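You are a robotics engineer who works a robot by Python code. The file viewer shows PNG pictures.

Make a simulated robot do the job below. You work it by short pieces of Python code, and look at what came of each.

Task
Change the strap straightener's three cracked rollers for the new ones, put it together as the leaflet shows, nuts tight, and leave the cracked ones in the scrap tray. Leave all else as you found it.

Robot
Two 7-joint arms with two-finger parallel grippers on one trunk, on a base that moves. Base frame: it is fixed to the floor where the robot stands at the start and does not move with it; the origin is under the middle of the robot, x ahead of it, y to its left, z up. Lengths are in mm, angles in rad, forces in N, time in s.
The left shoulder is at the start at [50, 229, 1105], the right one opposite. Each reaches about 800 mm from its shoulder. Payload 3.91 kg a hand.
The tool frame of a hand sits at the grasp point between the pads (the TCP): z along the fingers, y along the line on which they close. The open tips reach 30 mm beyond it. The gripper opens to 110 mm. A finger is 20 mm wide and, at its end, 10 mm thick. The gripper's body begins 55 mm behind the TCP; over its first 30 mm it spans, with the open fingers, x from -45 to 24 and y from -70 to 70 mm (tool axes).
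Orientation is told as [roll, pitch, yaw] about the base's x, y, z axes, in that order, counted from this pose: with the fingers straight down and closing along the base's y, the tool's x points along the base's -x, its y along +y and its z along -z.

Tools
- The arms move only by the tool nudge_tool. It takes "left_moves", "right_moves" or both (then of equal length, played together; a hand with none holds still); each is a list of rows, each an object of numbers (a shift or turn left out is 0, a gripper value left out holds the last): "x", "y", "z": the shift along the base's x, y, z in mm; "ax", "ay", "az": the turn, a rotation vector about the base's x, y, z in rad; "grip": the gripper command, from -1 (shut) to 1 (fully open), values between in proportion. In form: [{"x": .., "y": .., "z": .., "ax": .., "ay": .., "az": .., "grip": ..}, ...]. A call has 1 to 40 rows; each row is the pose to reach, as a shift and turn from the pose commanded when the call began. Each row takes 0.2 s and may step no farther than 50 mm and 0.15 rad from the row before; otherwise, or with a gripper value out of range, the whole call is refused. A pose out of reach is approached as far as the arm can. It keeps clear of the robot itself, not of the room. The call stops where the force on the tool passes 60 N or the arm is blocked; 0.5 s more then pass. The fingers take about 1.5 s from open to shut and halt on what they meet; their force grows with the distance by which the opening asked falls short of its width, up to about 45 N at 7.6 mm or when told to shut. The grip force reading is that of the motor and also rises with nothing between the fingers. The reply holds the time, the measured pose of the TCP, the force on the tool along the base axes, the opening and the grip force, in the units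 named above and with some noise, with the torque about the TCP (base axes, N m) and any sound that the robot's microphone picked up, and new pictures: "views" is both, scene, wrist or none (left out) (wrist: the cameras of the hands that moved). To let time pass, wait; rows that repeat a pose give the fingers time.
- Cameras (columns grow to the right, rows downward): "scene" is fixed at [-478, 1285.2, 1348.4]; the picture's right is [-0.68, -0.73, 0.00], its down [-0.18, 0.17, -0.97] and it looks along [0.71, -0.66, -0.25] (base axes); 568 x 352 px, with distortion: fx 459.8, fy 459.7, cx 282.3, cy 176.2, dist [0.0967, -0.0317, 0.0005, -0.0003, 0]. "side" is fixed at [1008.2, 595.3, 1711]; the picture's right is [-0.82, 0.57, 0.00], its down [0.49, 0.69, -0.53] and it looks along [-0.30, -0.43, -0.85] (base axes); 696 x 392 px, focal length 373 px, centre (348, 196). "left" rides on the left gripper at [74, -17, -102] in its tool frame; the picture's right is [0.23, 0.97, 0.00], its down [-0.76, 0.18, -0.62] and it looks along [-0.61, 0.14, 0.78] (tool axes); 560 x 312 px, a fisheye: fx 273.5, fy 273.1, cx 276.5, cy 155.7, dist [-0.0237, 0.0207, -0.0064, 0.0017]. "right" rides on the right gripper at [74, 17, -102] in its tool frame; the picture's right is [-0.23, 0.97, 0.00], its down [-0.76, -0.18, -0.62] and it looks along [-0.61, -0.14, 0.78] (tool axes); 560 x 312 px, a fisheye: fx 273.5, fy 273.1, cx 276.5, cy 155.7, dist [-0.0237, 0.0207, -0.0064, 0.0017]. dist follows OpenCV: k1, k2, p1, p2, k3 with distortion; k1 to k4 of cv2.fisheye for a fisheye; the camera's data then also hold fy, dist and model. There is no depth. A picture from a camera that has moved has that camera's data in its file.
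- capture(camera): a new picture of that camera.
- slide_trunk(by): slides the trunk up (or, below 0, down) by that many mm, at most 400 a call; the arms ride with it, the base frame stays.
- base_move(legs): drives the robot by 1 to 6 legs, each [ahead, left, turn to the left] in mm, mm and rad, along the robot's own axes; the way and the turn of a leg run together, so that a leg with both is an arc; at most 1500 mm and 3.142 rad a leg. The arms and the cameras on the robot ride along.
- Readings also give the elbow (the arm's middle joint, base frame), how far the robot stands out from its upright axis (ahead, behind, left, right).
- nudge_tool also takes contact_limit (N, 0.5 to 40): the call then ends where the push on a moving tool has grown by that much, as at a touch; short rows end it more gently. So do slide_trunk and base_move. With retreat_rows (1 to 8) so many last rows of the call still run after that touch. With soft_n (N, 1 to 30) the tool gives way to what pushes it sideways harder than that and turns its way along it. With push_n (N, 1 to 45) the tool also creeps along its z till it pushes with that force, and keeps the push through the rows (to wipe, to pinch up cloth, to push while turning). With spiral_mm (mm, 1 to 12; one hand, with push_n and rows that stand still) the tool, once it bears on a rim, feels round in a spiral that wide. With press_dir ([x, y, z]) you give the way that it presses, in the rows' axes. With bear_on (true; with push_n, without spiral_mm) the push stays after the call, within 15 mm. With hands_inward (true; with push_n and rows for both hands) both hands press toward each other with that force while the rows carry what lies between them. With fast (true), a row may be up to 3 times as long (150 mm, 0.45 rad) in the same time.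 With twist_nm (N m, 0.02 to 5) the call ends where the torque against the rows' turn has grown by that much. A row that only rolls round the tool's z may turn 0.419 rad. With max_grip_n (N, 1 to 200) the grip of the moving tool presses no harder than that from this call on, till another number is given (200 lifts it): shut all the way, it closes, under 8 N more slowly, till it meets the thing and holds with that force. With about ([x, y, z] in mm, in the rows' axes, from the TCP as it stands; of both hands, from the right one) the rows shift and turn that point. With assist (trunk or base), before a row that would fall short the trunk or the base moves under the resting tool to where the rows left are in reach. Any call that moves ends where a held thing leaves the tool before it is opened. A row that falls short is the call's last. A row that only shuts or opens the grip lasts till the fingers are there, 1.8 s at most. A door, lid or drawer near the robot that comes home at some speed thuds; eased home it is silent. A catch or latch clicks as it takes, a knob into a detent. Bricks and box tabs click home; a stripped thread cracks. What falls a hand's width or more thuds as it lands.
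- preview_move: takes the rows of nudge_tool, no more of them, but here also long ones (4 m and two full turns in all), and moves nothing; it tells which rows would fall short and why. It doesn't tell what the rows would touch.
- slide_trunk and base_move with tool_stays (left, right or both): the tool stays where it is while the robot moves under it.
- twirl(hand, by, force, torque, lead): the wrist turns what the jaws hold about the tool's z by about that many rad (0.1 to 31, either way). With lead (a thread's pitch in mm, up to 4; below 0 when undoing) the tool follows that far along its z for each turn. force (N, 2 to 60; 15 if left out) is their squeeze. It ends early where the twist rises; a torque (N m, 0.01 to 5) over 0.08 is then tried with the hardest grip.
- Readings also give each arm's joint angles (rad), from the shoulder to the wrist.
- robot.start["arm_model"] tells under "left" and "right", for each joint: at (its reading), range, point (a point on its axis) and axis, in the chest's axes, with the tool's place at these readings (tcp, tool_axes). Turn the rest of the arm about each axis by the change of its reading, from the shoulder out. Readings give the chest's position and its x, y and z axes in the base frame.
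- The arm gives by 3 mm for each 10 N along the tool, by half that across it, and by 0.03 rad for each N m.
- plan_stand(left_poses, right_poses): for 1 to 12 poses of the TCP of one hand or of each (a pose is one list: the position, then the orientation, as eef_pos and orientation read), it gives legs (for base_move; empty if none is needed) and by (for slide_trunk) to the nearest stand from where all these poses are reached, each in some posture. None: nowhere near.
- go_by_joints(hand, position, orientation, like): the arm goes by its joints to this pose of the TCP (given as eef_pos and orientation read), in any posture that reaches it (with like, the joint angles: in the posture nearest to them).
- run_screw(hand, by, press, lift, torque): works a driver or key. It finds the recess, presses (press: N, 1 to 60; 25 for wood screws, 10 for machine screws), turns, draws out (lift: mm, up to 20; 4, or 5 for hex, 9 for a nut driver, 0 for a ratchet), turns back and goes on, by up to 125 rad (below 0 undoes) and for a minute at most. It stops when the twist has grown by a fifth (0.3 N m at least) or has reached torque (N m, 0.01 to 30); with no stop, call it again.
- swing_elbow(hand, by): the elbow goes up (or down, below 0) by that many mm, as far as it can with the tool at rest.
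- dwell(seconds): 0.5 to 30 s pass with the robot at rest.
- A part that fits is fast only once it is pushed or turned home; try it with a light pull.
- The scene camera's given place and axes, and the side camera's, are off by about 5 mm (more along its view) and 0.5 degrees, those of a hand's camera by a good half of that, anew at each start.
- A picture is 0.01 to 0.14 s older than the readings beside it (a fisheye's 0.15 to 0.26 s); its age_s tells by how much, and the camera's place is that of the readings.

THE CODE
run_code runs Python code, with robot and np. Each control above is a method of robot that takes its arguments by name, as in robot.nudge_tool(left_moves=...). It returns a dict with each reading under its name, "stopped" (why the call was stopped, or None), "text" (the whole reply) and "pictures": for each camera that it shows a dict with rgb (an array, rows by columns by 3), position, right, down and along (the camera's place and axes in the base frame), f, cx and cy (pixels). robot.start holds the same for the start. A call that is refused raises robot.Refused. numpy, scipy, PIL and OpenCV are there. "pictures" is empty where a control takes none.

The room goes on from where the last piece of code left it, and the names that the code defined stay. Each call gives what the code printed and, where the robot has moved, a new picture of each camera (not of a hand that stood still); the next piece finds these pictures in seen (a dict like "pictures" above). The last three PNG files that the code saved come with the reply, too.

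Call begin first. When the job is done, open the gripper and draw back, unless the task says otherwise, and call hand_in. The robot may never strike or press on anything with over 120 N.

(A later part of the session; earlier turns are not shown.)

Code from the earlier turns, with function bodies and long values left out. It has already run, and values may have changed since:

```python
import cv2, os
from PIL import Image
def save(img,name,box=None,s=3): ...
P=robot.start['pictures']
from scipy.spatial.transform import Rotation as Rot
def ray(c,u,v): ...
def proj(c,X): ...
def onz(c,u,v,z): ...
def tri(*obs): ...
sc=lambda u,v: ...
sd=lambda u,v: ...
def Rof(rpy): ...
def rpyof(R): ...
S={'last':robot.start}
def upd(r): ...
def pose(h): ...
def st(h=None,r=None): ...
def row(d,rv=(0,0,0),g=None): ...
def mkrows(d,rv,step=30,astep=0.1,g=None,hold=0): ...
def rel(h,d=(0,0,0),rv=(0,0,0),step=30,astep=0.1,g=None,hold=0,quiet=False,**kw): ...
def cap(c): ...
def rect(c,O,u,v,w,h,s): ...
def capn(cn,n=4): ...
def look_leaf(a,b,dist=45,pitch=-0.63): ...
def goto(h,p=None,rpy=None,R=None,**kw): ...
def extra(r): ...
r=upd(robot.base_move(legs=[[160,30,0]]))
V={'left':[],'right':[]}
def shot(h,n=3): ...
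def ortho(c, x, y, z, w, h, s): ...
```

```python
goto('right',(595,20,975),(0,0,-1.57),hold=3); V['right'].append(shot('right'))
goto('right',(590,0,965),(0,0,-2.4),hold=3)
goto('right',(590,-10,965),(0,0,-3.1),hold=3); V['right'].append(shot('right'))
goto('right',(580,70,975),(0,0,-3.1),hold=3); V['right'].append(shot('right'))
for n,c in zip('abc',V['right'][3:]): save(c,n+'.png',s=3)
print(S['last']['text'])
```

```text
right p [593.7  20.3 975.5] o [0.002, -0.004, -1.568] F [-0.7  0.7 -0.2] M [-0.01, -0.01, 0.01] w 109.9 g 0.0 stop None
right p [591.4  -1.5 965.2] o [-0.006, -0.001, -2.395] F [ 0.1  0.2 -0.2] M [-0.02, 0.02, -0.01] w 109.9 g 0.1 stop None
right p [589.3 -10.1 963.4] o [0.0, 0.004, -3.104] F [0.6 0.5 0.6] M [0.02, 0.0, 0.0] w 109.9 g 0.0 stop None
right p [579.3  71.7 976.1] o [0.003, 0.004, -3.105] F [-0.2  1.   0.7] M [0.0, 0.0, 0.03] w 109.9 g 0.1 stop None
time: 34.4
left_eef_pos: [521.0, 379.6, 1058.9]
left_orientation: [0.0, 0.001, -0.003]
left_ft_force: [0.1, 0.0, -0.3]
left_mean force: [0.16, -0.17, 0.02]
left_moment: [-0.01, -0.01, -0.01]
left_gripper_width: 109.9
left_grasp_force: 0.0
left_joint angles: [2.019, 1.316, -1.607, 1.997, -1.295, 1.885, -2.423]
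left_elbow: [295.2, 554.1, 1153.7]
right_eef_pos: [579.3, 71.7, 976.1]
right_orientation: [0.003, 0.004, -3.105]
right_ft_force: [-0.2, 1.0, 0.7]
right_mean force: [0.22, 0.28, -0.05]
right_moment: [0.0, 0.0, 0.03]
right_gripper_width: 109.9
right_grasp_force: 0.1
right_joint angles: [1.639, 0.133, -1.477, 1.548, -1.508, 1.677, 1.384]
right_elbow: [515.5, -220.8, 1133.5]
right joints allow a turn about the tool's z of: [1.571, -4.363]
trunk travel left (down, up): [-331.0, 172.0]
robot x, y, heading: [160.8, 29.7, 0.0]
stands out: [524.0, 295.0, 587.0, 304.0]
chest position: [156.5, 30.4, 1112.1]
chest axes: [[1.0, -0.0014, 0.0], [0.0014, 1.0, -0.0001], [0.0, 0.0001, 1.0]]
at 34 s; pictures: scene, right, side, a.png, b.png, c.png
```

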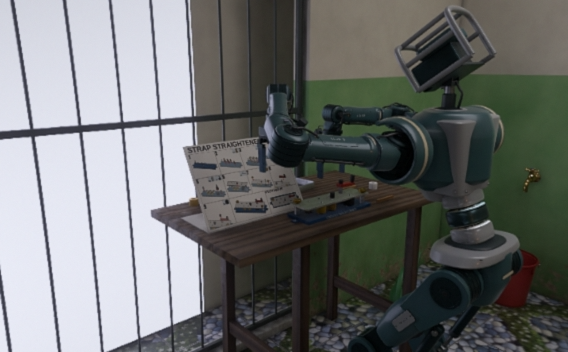

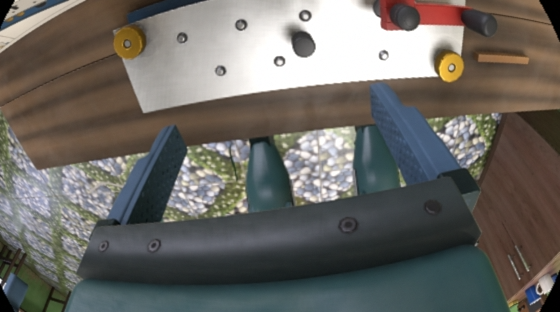

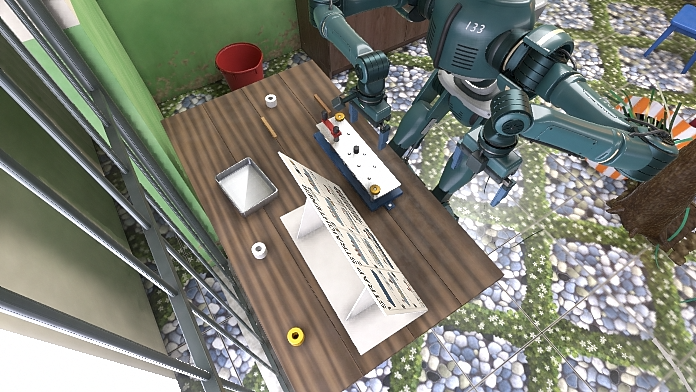

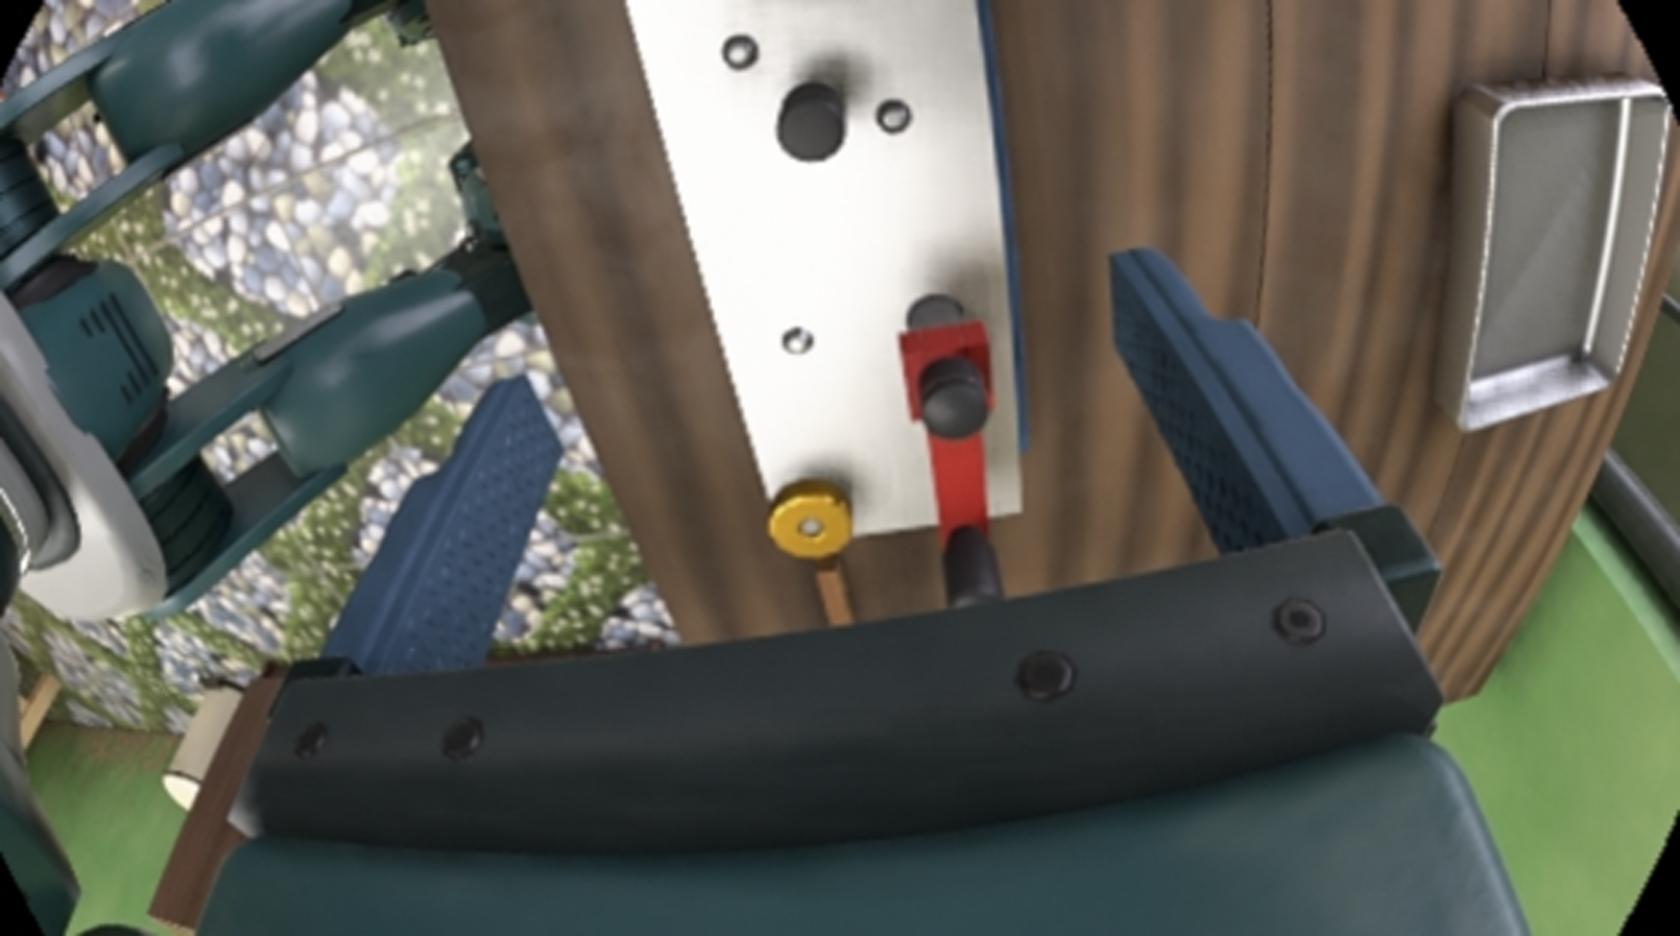

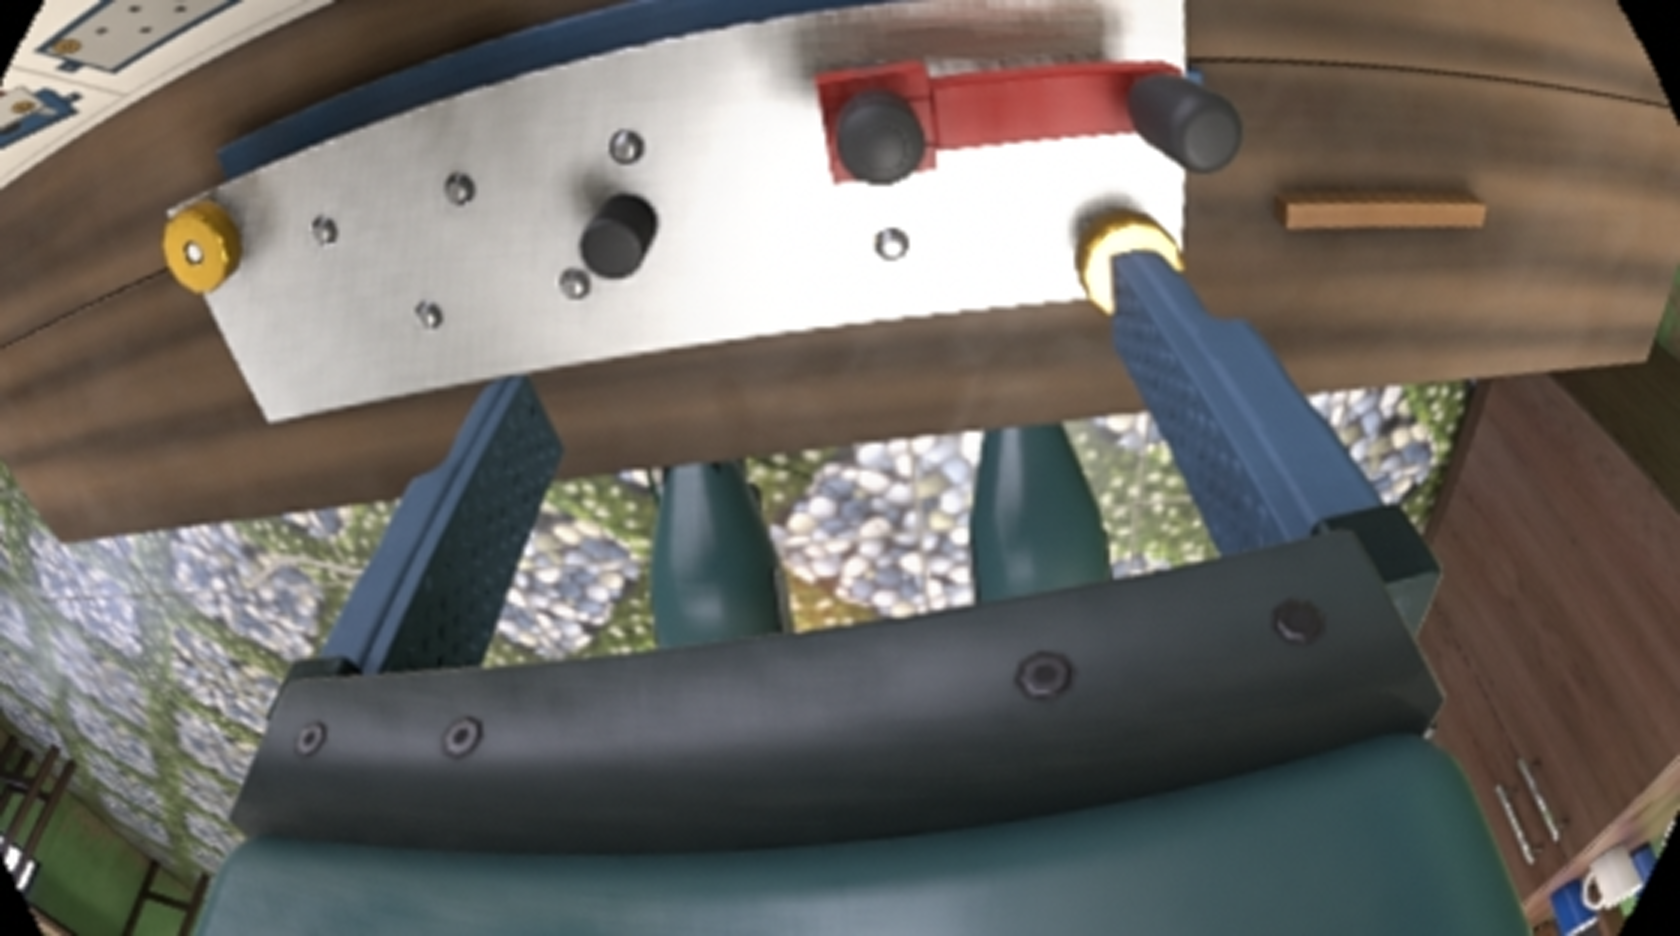

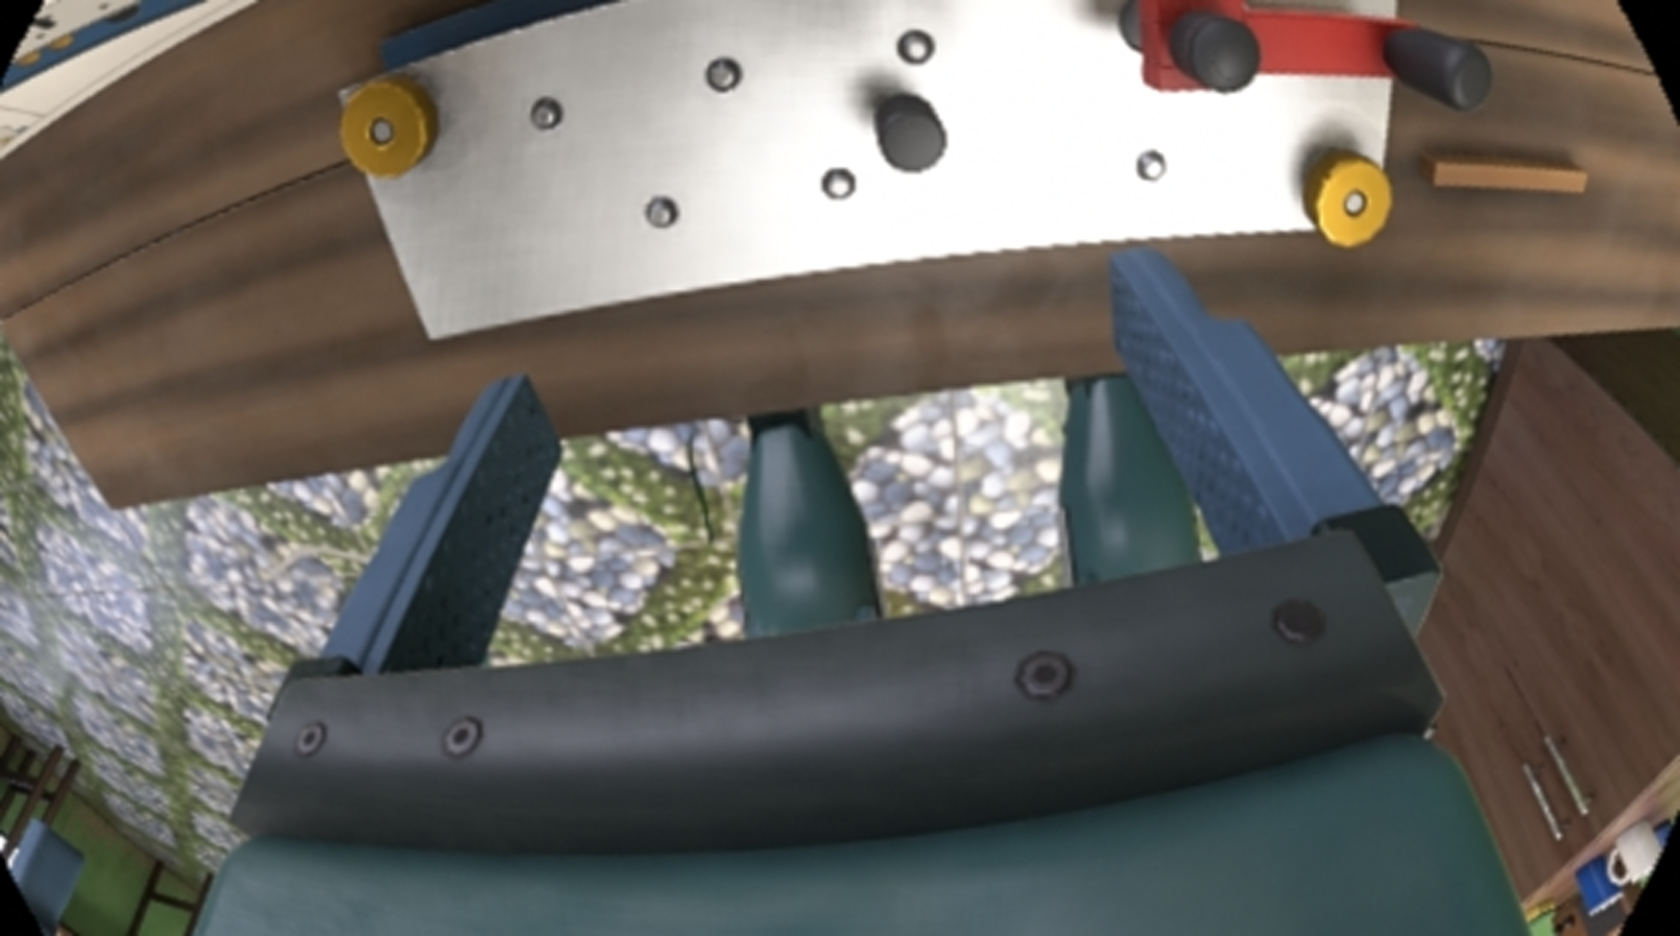

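```python
from scipy.optimize import least_squares
OBS={'right':[
dict(NR=(540,206),K=(787,164),W3=(1044,262),Y2=(1125,130),W2=(1210,243),Y1=(1291,122),W1=(1353,232),NL=(1476,275),FR=(476,159),FL=(1520,46),knob=(1072,214)),
dict(NR=(279,252),K=(474,201),W3=(723,278),Y2=(787,138),W2=(904,248),Y1=(982,109),W1=(1085,227),NL=(1247,270),FR=(246,210),knob=(713,232)),
dict(K=(695,87),NR=(708,330),BR=(978,332)),
dict(Y2=(740,52),W3=(894,116),K=(797,340),NR=(811,526),BR=(1021,512),knob=(811,130)),
dict(NL=(194,253),W1=(324,230),W2=(459,188),W3=(626,146),Y1=(429,315),Y2=(574,284),K=(892,243),FL=(271,422),BL=(166,212),knob=(612,248)),
dict(NL=(382,132),W1=(546,113),W2=(723,74),W3=(915,46),Y1=(661,212),Y2=(838,183),K=(1151,165),NR=(1355,203),FL=(432,339),BL=(339,92),knob=(913,141))],'left':[]}
px=lambda u,s=3:(np.array(u,float)+.5)/s-.5
def corr(c,k,e=None):
    M=np.stack([c['right'],c['down'],c['along']],1)
    U,_,Vt=np.linalg.svd(M);M=U@Vt
    p=c['position']+M@k[:3]; M=M@Rot.from_rotvec(k[3:6]).as_matrix()
    if e is not None: p=p+e[:3]; M=Rot.from_rotvec(e[3:6]).as_matrix()@M
    d=dict(c); d.update(position=p,right=M[:,0],down=M[:,1],along=M[:,2]); return d
def BA(hands,sp=0.3,sr=0.0015):
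    views=[(hi,V[h][i],o) for hi,h in enumerate(hands) for i,o in enumerate(OBS[h])]
    names=sorted({n for _,_,o in views for n in o}); names=[n for n in names if sum(n in o for _,_,o in views)>1]
    X0=[tri(*[(c,*px(o[n])) for _,c,o in views if n in o])[0] for n in names]
    nh=6*len(hands);nv=len(views)
    def f(x):
        X=dict(zip(names,x[nh+6*nv:].reshape(-1,3)));res=[]
        for i,(hi,c,o) in enumerate(views):
            e=x[nh+6*i:nh+6*i+6]; cc=corr(c,x[6*hi:6*hi+6],e)
            for n in o:
                if n in X: res+=list((proj(cc,X[n])-px(o[n]))/0.3)
        nr=len(res)
        for i in range(nv): res+=list(x[nh+6*i:nh+6*i+6]/np.array([sp]*3+[sr]*3))
        for hi in range(len(hands)): res+=list(x[6*hi:6*hi+6]/np.array([3]*3+[.006]*3))
        f.nr=nr
        return np.array(res)
    s=least_squares(f,np.r_[np.zeros(nh+6*nv),np.ravel(X0)],x_scale='jac')
    print('rms px',np.sqrt(np.mean(s.fun[:f.nr]**2))*.3)
    sd_=np.sqrt(np.diag(np.linalg.inv(s.jac.T@s.jac)))
    K={h:s.x[6*i:6*i+6] for i,h in enumerate(hands)}
    for i,h in enumerate(hands): print(h,K[h][:3],K[h][3:]*1000,'sd',sd_[6*i:6*i+3],sd_[6*i+3:6*i+6]*1000)
    E=s.x[nh:nh+6*nv].reshape(-1,6); print(E*[1,1,1,1e3,1e3,1e3])
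    X=dict(zip(names,s.x[nh+6*nv:].reshape(-1,3)))
    for n,q in zip(names,sd_[nh+6*nv:].reshape(-1,3)): print(n,X[n],q)
    return K,X,E
KC,PT,E=BA(['right'])
```

```text
rms px 0.22643090091858117
right [ 3.78 -2.03 -1.69] [-0.49 -3.5  -7.24] sd [0.38 1.93 2.38] [2.73 2.37 2.73]
[[-0.07 -0.11  0.13 -0.25 -0.03 -0.51]
 [ 0.23  0.28  0.08  1.02 -1.32  0.45]
 [-0.09  0.04  0.03  0.63  0.76  2.42]
 [-0.24 -0.02  0.22 -1.07  1.52 -1.32]
 [ 0.22  0.1  -0.23  0.47 -1.76 -0.2 ]
 [-0.05 -0.3  -0.24 -1.47 -0.14 -0.63]]
BL [652.3  205.23 856.9 ] [0.75 1.54 3.5 ]
BR [ 638.52 -120.17  848.3 ] [0.61 1.53 3.74]
FL [561.76 209.8  855.08] [0.73 1.03 3.21]
FR [ 548.98 -113.34  850.35] [0.6  1.2  3.49]
K [575.66 -26.91 853.11] [0.28 0.3  3.15]
NL [636.12 187.77 869.07] [0.66 0.83 3.15]
NR [564.17 -91.   869.08] [0.45 0.58 3.15]
W1 [623.06 142.83 854.56] [0.51 0.61 3.17]
W2 [620.86  90.6  854.25] [0.37 0.4  3.15]
W3 [618.88  38.2  854.28] [0.26 0.26 3.15]
Y1 [584.54 118.17 854.61] [0.41 0.49 3.16]
Y2 [582.45  65.97 854.37] [0.28 0.3  3.14]
knob [597.26  43.96 873.44] [0.24 0.24 3.11]
at 34 s; pictures: none, as the robot has not moved
```

```python
goto('right',(560,0,990),(0,0,-1.6))
goto('right',(560,-30,990),(0,0,0))
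goto('right',(560,-30,955),(0,-0.75,0),hold=3); V['right'].append(shot('right'))
goto('right',(545,-40,925),(0,-0.95,0),hold=3); V['right'].append(shot('right'))
for n,c in zip('abc',V['right'][6:]): save(c,n+'.png',s=3)
```

```text
right p [561.5  -3.6 990.2] o [0.002, -0.006, -1.592] F [ 0.   0.4 -0.3] M [0.04, 0.0, 0.02] w 109.9 g 0.2 stop None
right p [562.4 -28.6 990.4] o [0.003, -0.001, 0.001] F [-1.   0.9  0.9] M [0.05, -0.03, 0.03] w 109.9 g 0.1 stop None
right p [556.9 -28.5 954.9] o [0.002, -0.747, -0.009] F [ 0.6  0.5 -0.1] M [0.0, -0.03, 0.03] w 109.9 g 0.2 stop None
right p [545.6 -41.8 924.5] o [-0.001, -0.952, 0.001] F [ 0.  -1.1  0.1] M [0.02, 0.01, 0.01] w 109.9 g 0.0 stop None
at 45 s; pictures: scene, right, side, a.png, b.png
```

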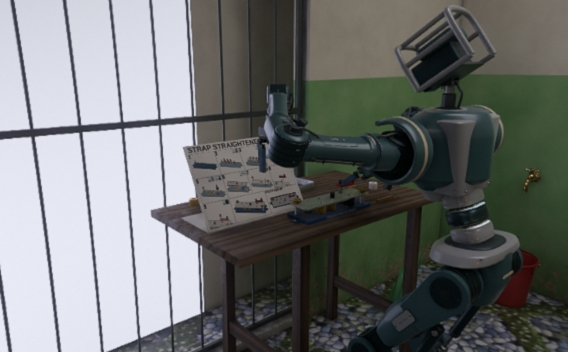

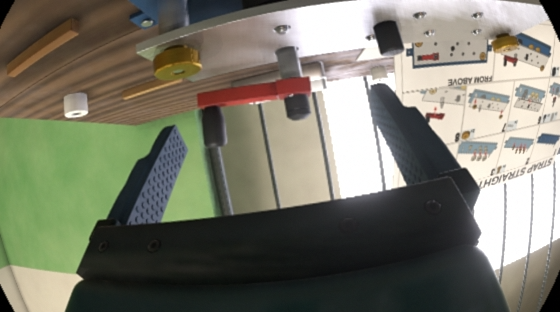

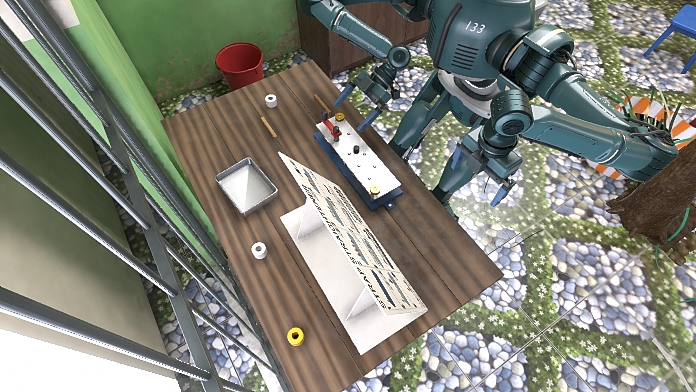

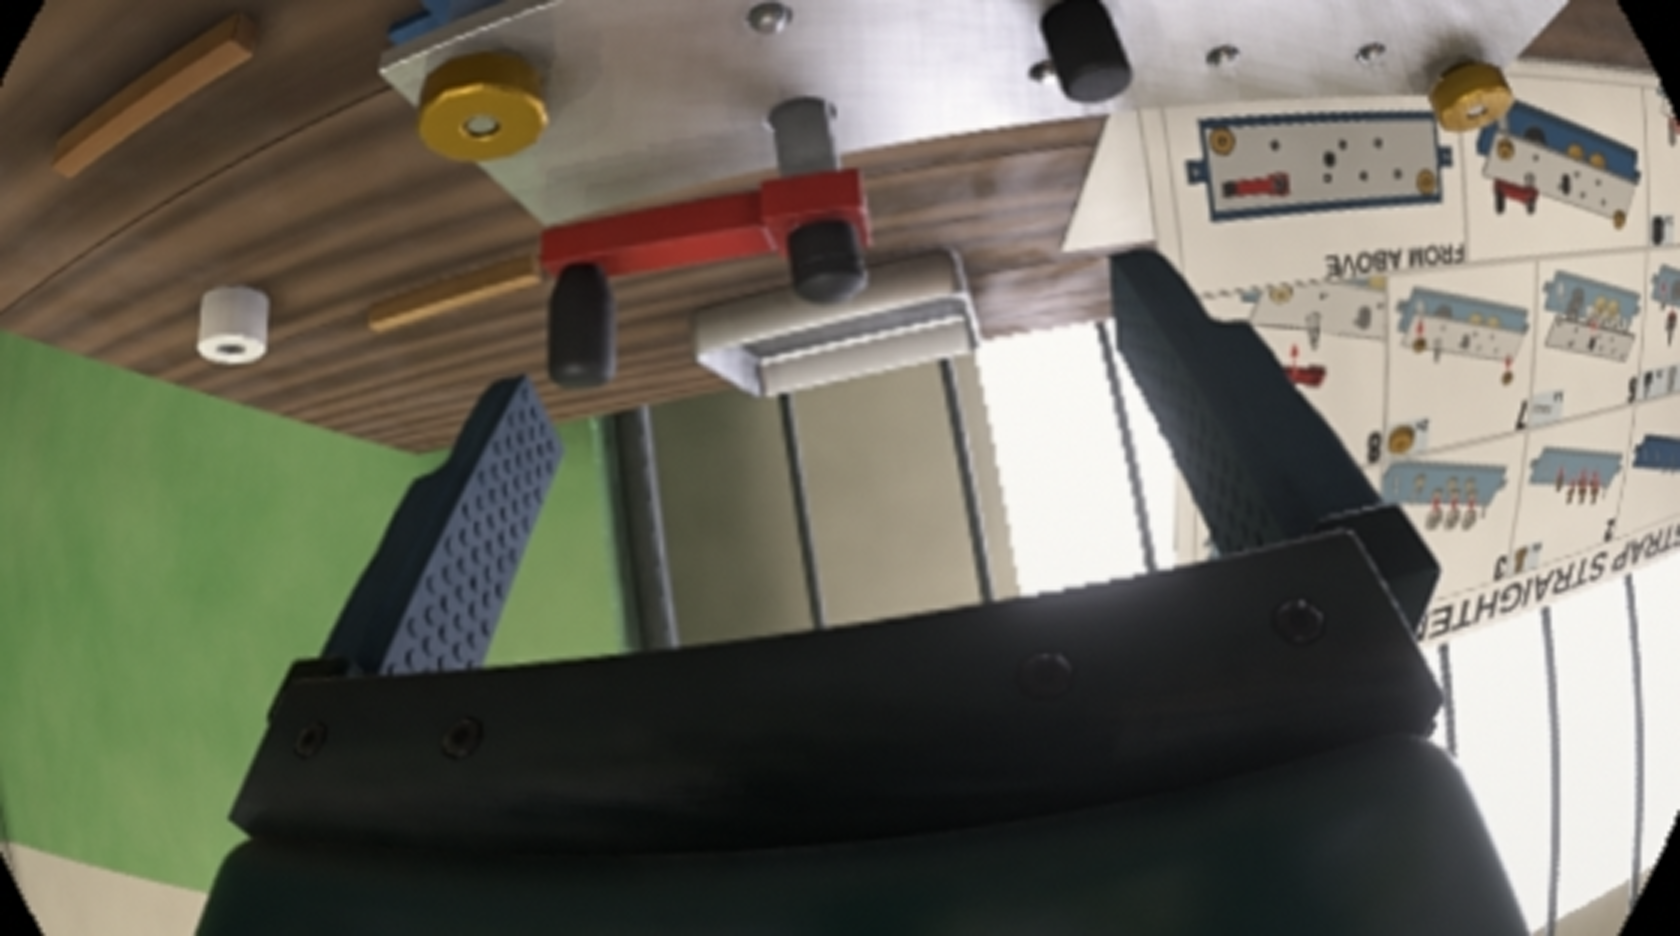

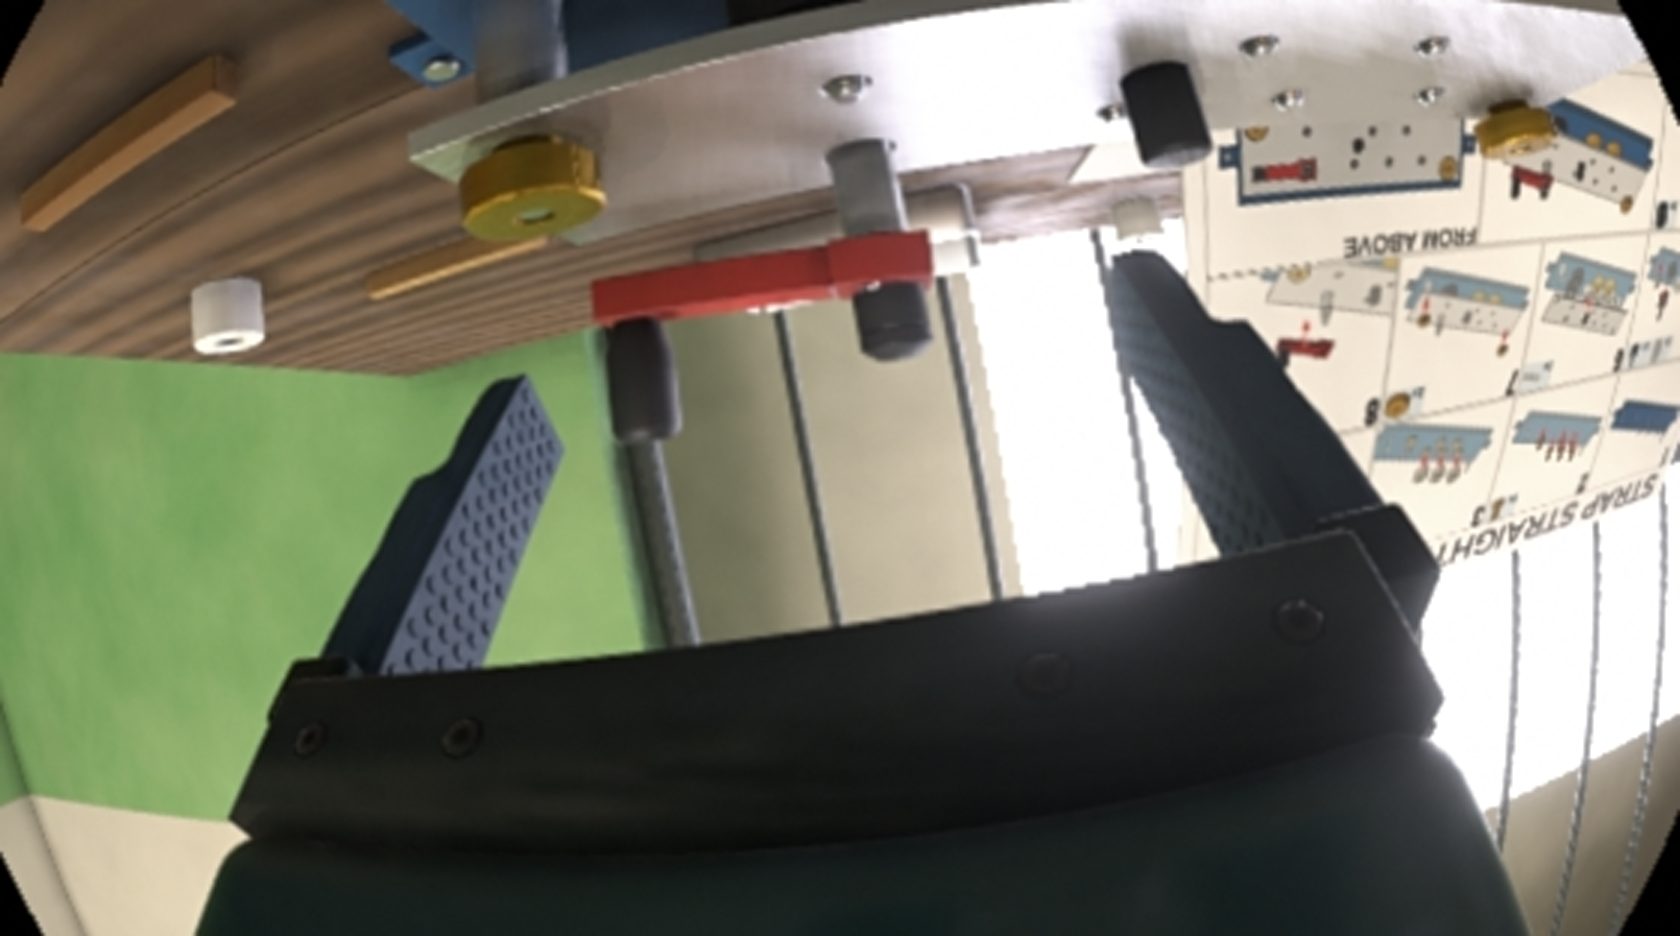

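```python
OBS['right']+= [dict(NR=(481,124),K=(769,17),W2=(1223,55),W1=(1370,52),NL=(1478,107),FR=(379,71),knob=(1096,80)),
dict(NR=(536,215),K=(846,87),Y2=(1259,45),Y1=(1432,45),W2=(1289,99),W1=(1429,96),NL=(1521,140),FR=(410,158),knob=(1180,156))]
KC,PT,E=BA(['right'])
VC=[corr(c,KC['right'],e) for c,e in zip(V['right'],E)]
def grid(img,a0,b0,da,db,s,step=10,col=(0,255,255)):
    img=img.copy();H,W=img.shape[:2]
    for ax,(v0,dv,N) in enumerate([(a0,da,W),(b0,db,H)]):
        lo,hi=sorted([v0,v0+dv*N/s])
        for v in np.arange(np.ceil(lo/step)*step,hi,step):
            q=int(round((v-v0)/dv*s))
            ov=img.copy()
            if ax==0: cv2.line(ov,(q,0),(q,H),col,1)
            else: cv2.line(ov,(0,q),(W,q),col,1)
            img=cv2.addWeighted(ov,.35,img,.65,0)
            cv2.putText(img,'%g'%v,(q+2,12) if ax==0 else (2,q-2),0,.45,col,1,cv2.LINE_AA)
    return img
def top(c,x,y,z,w=60,h=60,s=8,step=10):
    return grid(ortho(c,x,y,z,w,h,s),y+w/2,x+h/2,-1,-1,s,step)
def front(c,x,y,z,w=60,h=60,s=8,step=10):
    return grid(rect(c,np.array([x,y+w/2,z+h/2]),np.array([0,-1.,0]),np.array([0,0,-1.]),w,h,s),y+w/2,z+h/2,-1,-1,s,step)
def put(imgs,name,cols=None):
    if not isinstance(imgs,list): imgs=[imgs]
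    cols=cols or len(imgs)
    while len(imgs)%cols: imgs.append(np.zeros_like(imgs[0]))
    Image.fromarray(np.vstack([np.hstack(imgs[i:i+cols]) for i in range(0,len(imgs),cols)])).save(name)
put([front(VC[7],617,-50,885,130,90,10)],'a.png')
put([top(VC[i],617,-28,900,50,50,9) for i in (0,2,3,4,5,6)],'b.png',3)
```

```text
rms px 0.29466244995177243
right [ 3.82 -1.92 -1.28] [-0.95 -7.37 -1.47] sd [0.33 0.62 0.73] [2.29 1.91 1.62]
[[-0.12  0.3  -0.04  0.89  0.43  0.74]
 [ 0.29  0.42  0.21  0.87 -1.85  1.72]
 [-0.2   0.21  0.05  1.55  1.38  2.32]
 [-0.15 -0.    0.2  -0.8   0.95 -0.84]
 [ 0.04  0.19 -0.26  0.1  -0.77 -0.82]
 [ 0.1  -0.49 -0.2  -2.01 -0.92 -0.57]
 [ 0.52  0.22 -0.2   0.77 -0.83 -1.02]
 [-0.49 -0.84  0.24  0.24 -0.08 -2.22]]
BL [653.24 204.41 857.23] [0.53 1.47 1.62]
BR [ 637.33 -119.67  849.23] [0.48 1.45 1.95]
FL [563.12 209.45 855.7 ] [0.53 0.95 0.86]
FR [ 548.19 -110.33  853.75] [0.44 0.54 0.55]
K [575.49 -26.21 854.66] [0.25 0.22 0.51]
NL [637.23 187.87 868.38] [0.44 0.72 0.65]
NR [563.43 -90.64 869.08] [0.35 0.41 0.49]
W1 [623.69 142.07 855.62] [0.36 0.54 0.62]
W2 [621.1   90.22 855.37] [0.29 0.36 0.58]
W3 [618.8   38.11 855.2 ] [0.24 0.23 0.63]
Y1 [585.2  117.93 855.3 ] [0.32 0.45 0.59]
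Y2 [582.72  65.98 855.11] [0.25 0.29 0.56]
knob [597.28  44.06 874.64] [0.22 0.23 0.53]
at 45 s; pictures: a.png, b.png
```

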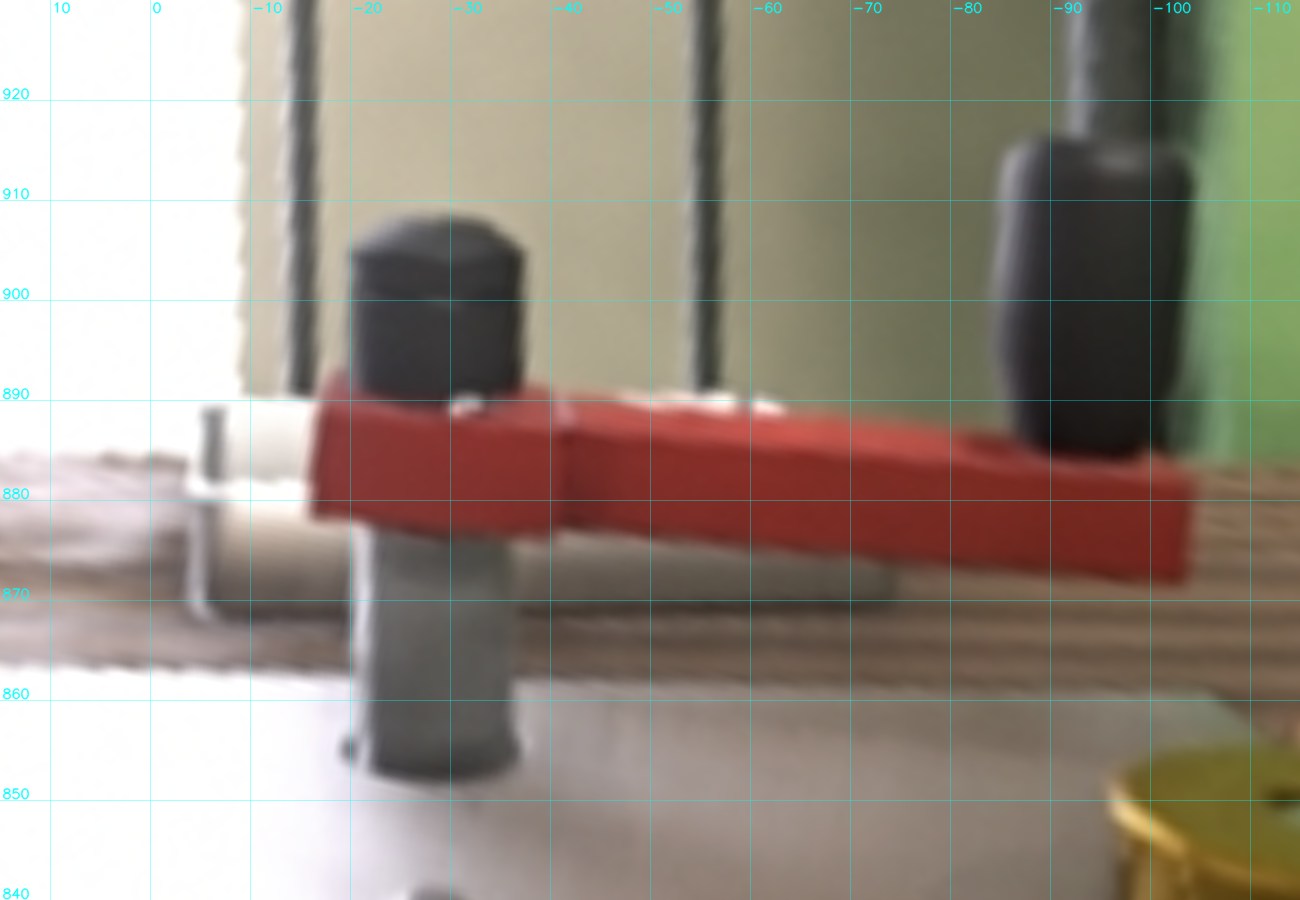

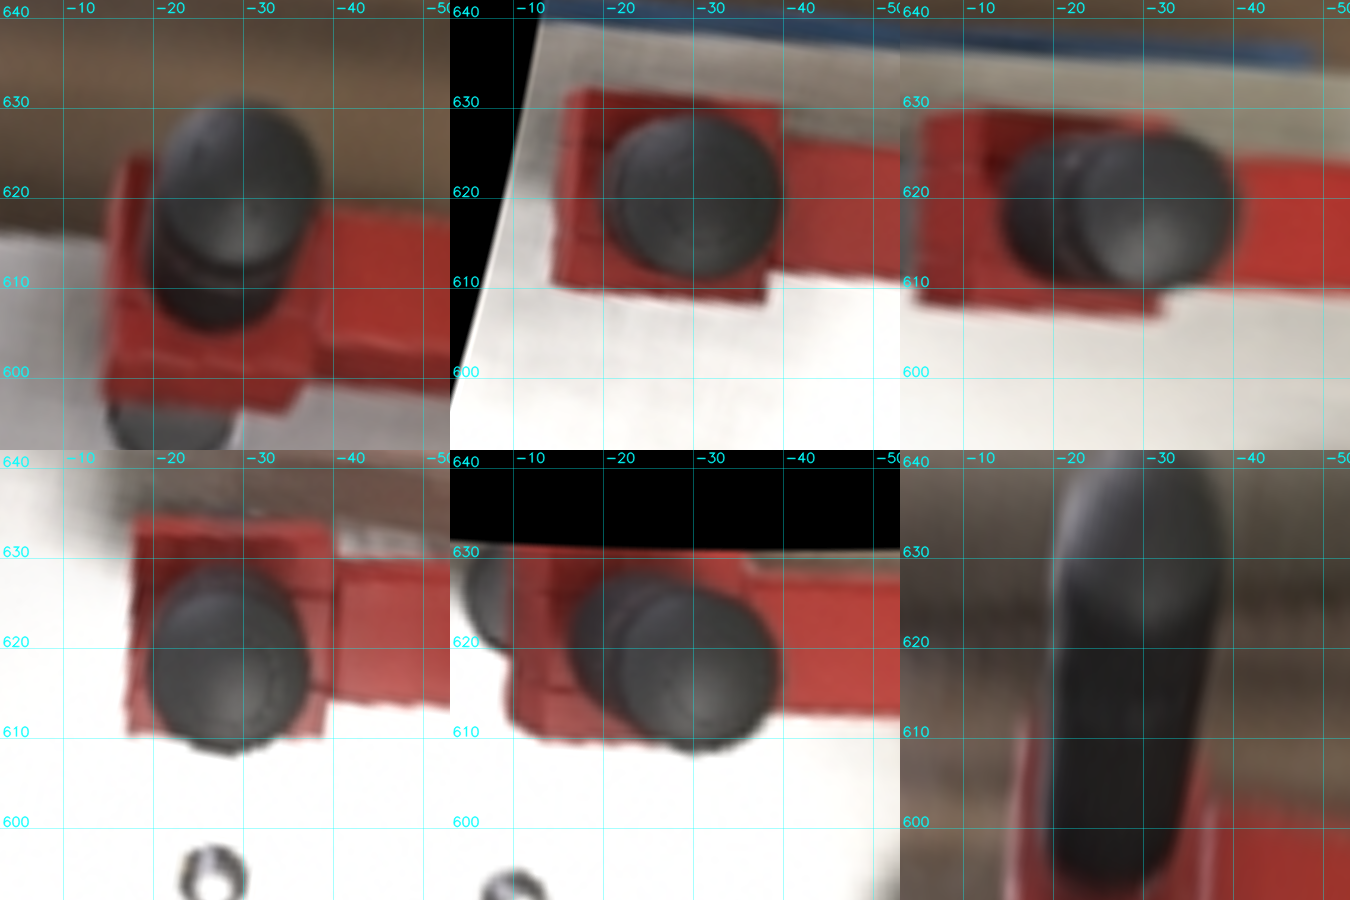

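```python
goto('right',(540,-60,990),(0,-0.5,0))
goto('right',(640,-220,1000),(0,0,0),hold=3)
c=corr(shot('right'),KC['right']); put([top(c,680,-220,800,500,400,2.6,50)],'a.png')
put([top(P['side'],750,50,797,1100,650,1.4,50)],'b.png')
rs=[upd(robot.dwell(seconds=0.5)) for i in range(6)]
print(np.array([r['right_eef_pos'] for r in rs])); print(np.array([r['right_orientation'] for r in rs])*1000)
print(np.array([cap('right')['position'] for i in range(5)]))
print(rs[-1]['text'])
```

```text
right p [541.2 -59.5 991.9] o [-0.003, -0.504, -0.001] F [ 0.3 -0.1  0.3] M [0.0, -0.02, 0.0] w 109.9 g 0.0 stop None
right p [ 639.9 -217.9  996.4] o [0.002, 0.006, 0.007] F [-1.1 -0.8  0.1] M [0.04, 0.01, 0.02] w 109.9 g 0.1 stop None
OFF by 4.2 right joints allow a turn about the tool's z of: [5.411, -0.524]
[[ 639.8 -217.7  996.5]
 [ 639.8 -217.7  996.5]
 [ 639.8 -217.7  996.5]
 [ 639.8 -217.7  996.5]
 [ 639.8 -217.7  996.5]
 [ 639.8 -217.7  996.5]]
[[2. 4. 7.]
 [2. 4. 7.]
 [2. 4. 7.]
 [2. 4. 7.]
 [2. 4. 7.]
 [2. 4. 7.]]
[[ 567.3 -200.3 1099.4]
 [ 567.3 -200.3 1099.4]
 [ 567.3 -200.3 1099.4]
 [ 567.3 -200.3 1099.4]
 [ 567.3 -200.3 1099.4]]
time: 52.1
left_eef_pos: [521.0, 379.5, 1059.0]
left_orientation: [0.0, 0.001, -0.003]
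left_ft_force: [0.1, 0.5, -0.4]
left_mean force: [-0.22, -0.29, 0.04]
left_moment: [-0.01, -0.04, 0.03]
left_gripper_width: 109.9
left_grasp_force: 0.0
left_joint angles: [2.016, 1.312, -1.593, 1.991, -1.292, 1.895, -2.421]
left_elbow: [298.2, 553.4, 1147.8]
right_eef_pos: [639.8, -217.7, 996.5]
right_orientation: [0.002, 0.004, 0.007]
right_ft_force: [0.1, -0.2, 0.0]
right_mean force: [0.01, -0.06, 0.31]
right_moment: [0.01, 0.01, 0.01]
right_gripper_width: 109.9
right_grasp_force: 0.1
right_joint angles: [1.765, 0.853, -1.587, 1.658, -1.428, 1.691, -2.337]
right_elbow: [421.0, -420.7, 1149.9]
trunk travel left (down, up): [-331.0, 172.0]
robot x, y, heading: [160.8, 29.7, 0.0]
stands out: [532.0, 295.0, 586.0, 512.0]
chest position: [157.0, 30.3, 1106.9]
chest axes: [[1.0, -0.0014, 0.0], [0.0014, 1.0, 0.0], [0.0, 0.0, 1.0]]
at 52 s; pictures: scene, right, side, a.png, b.png
```

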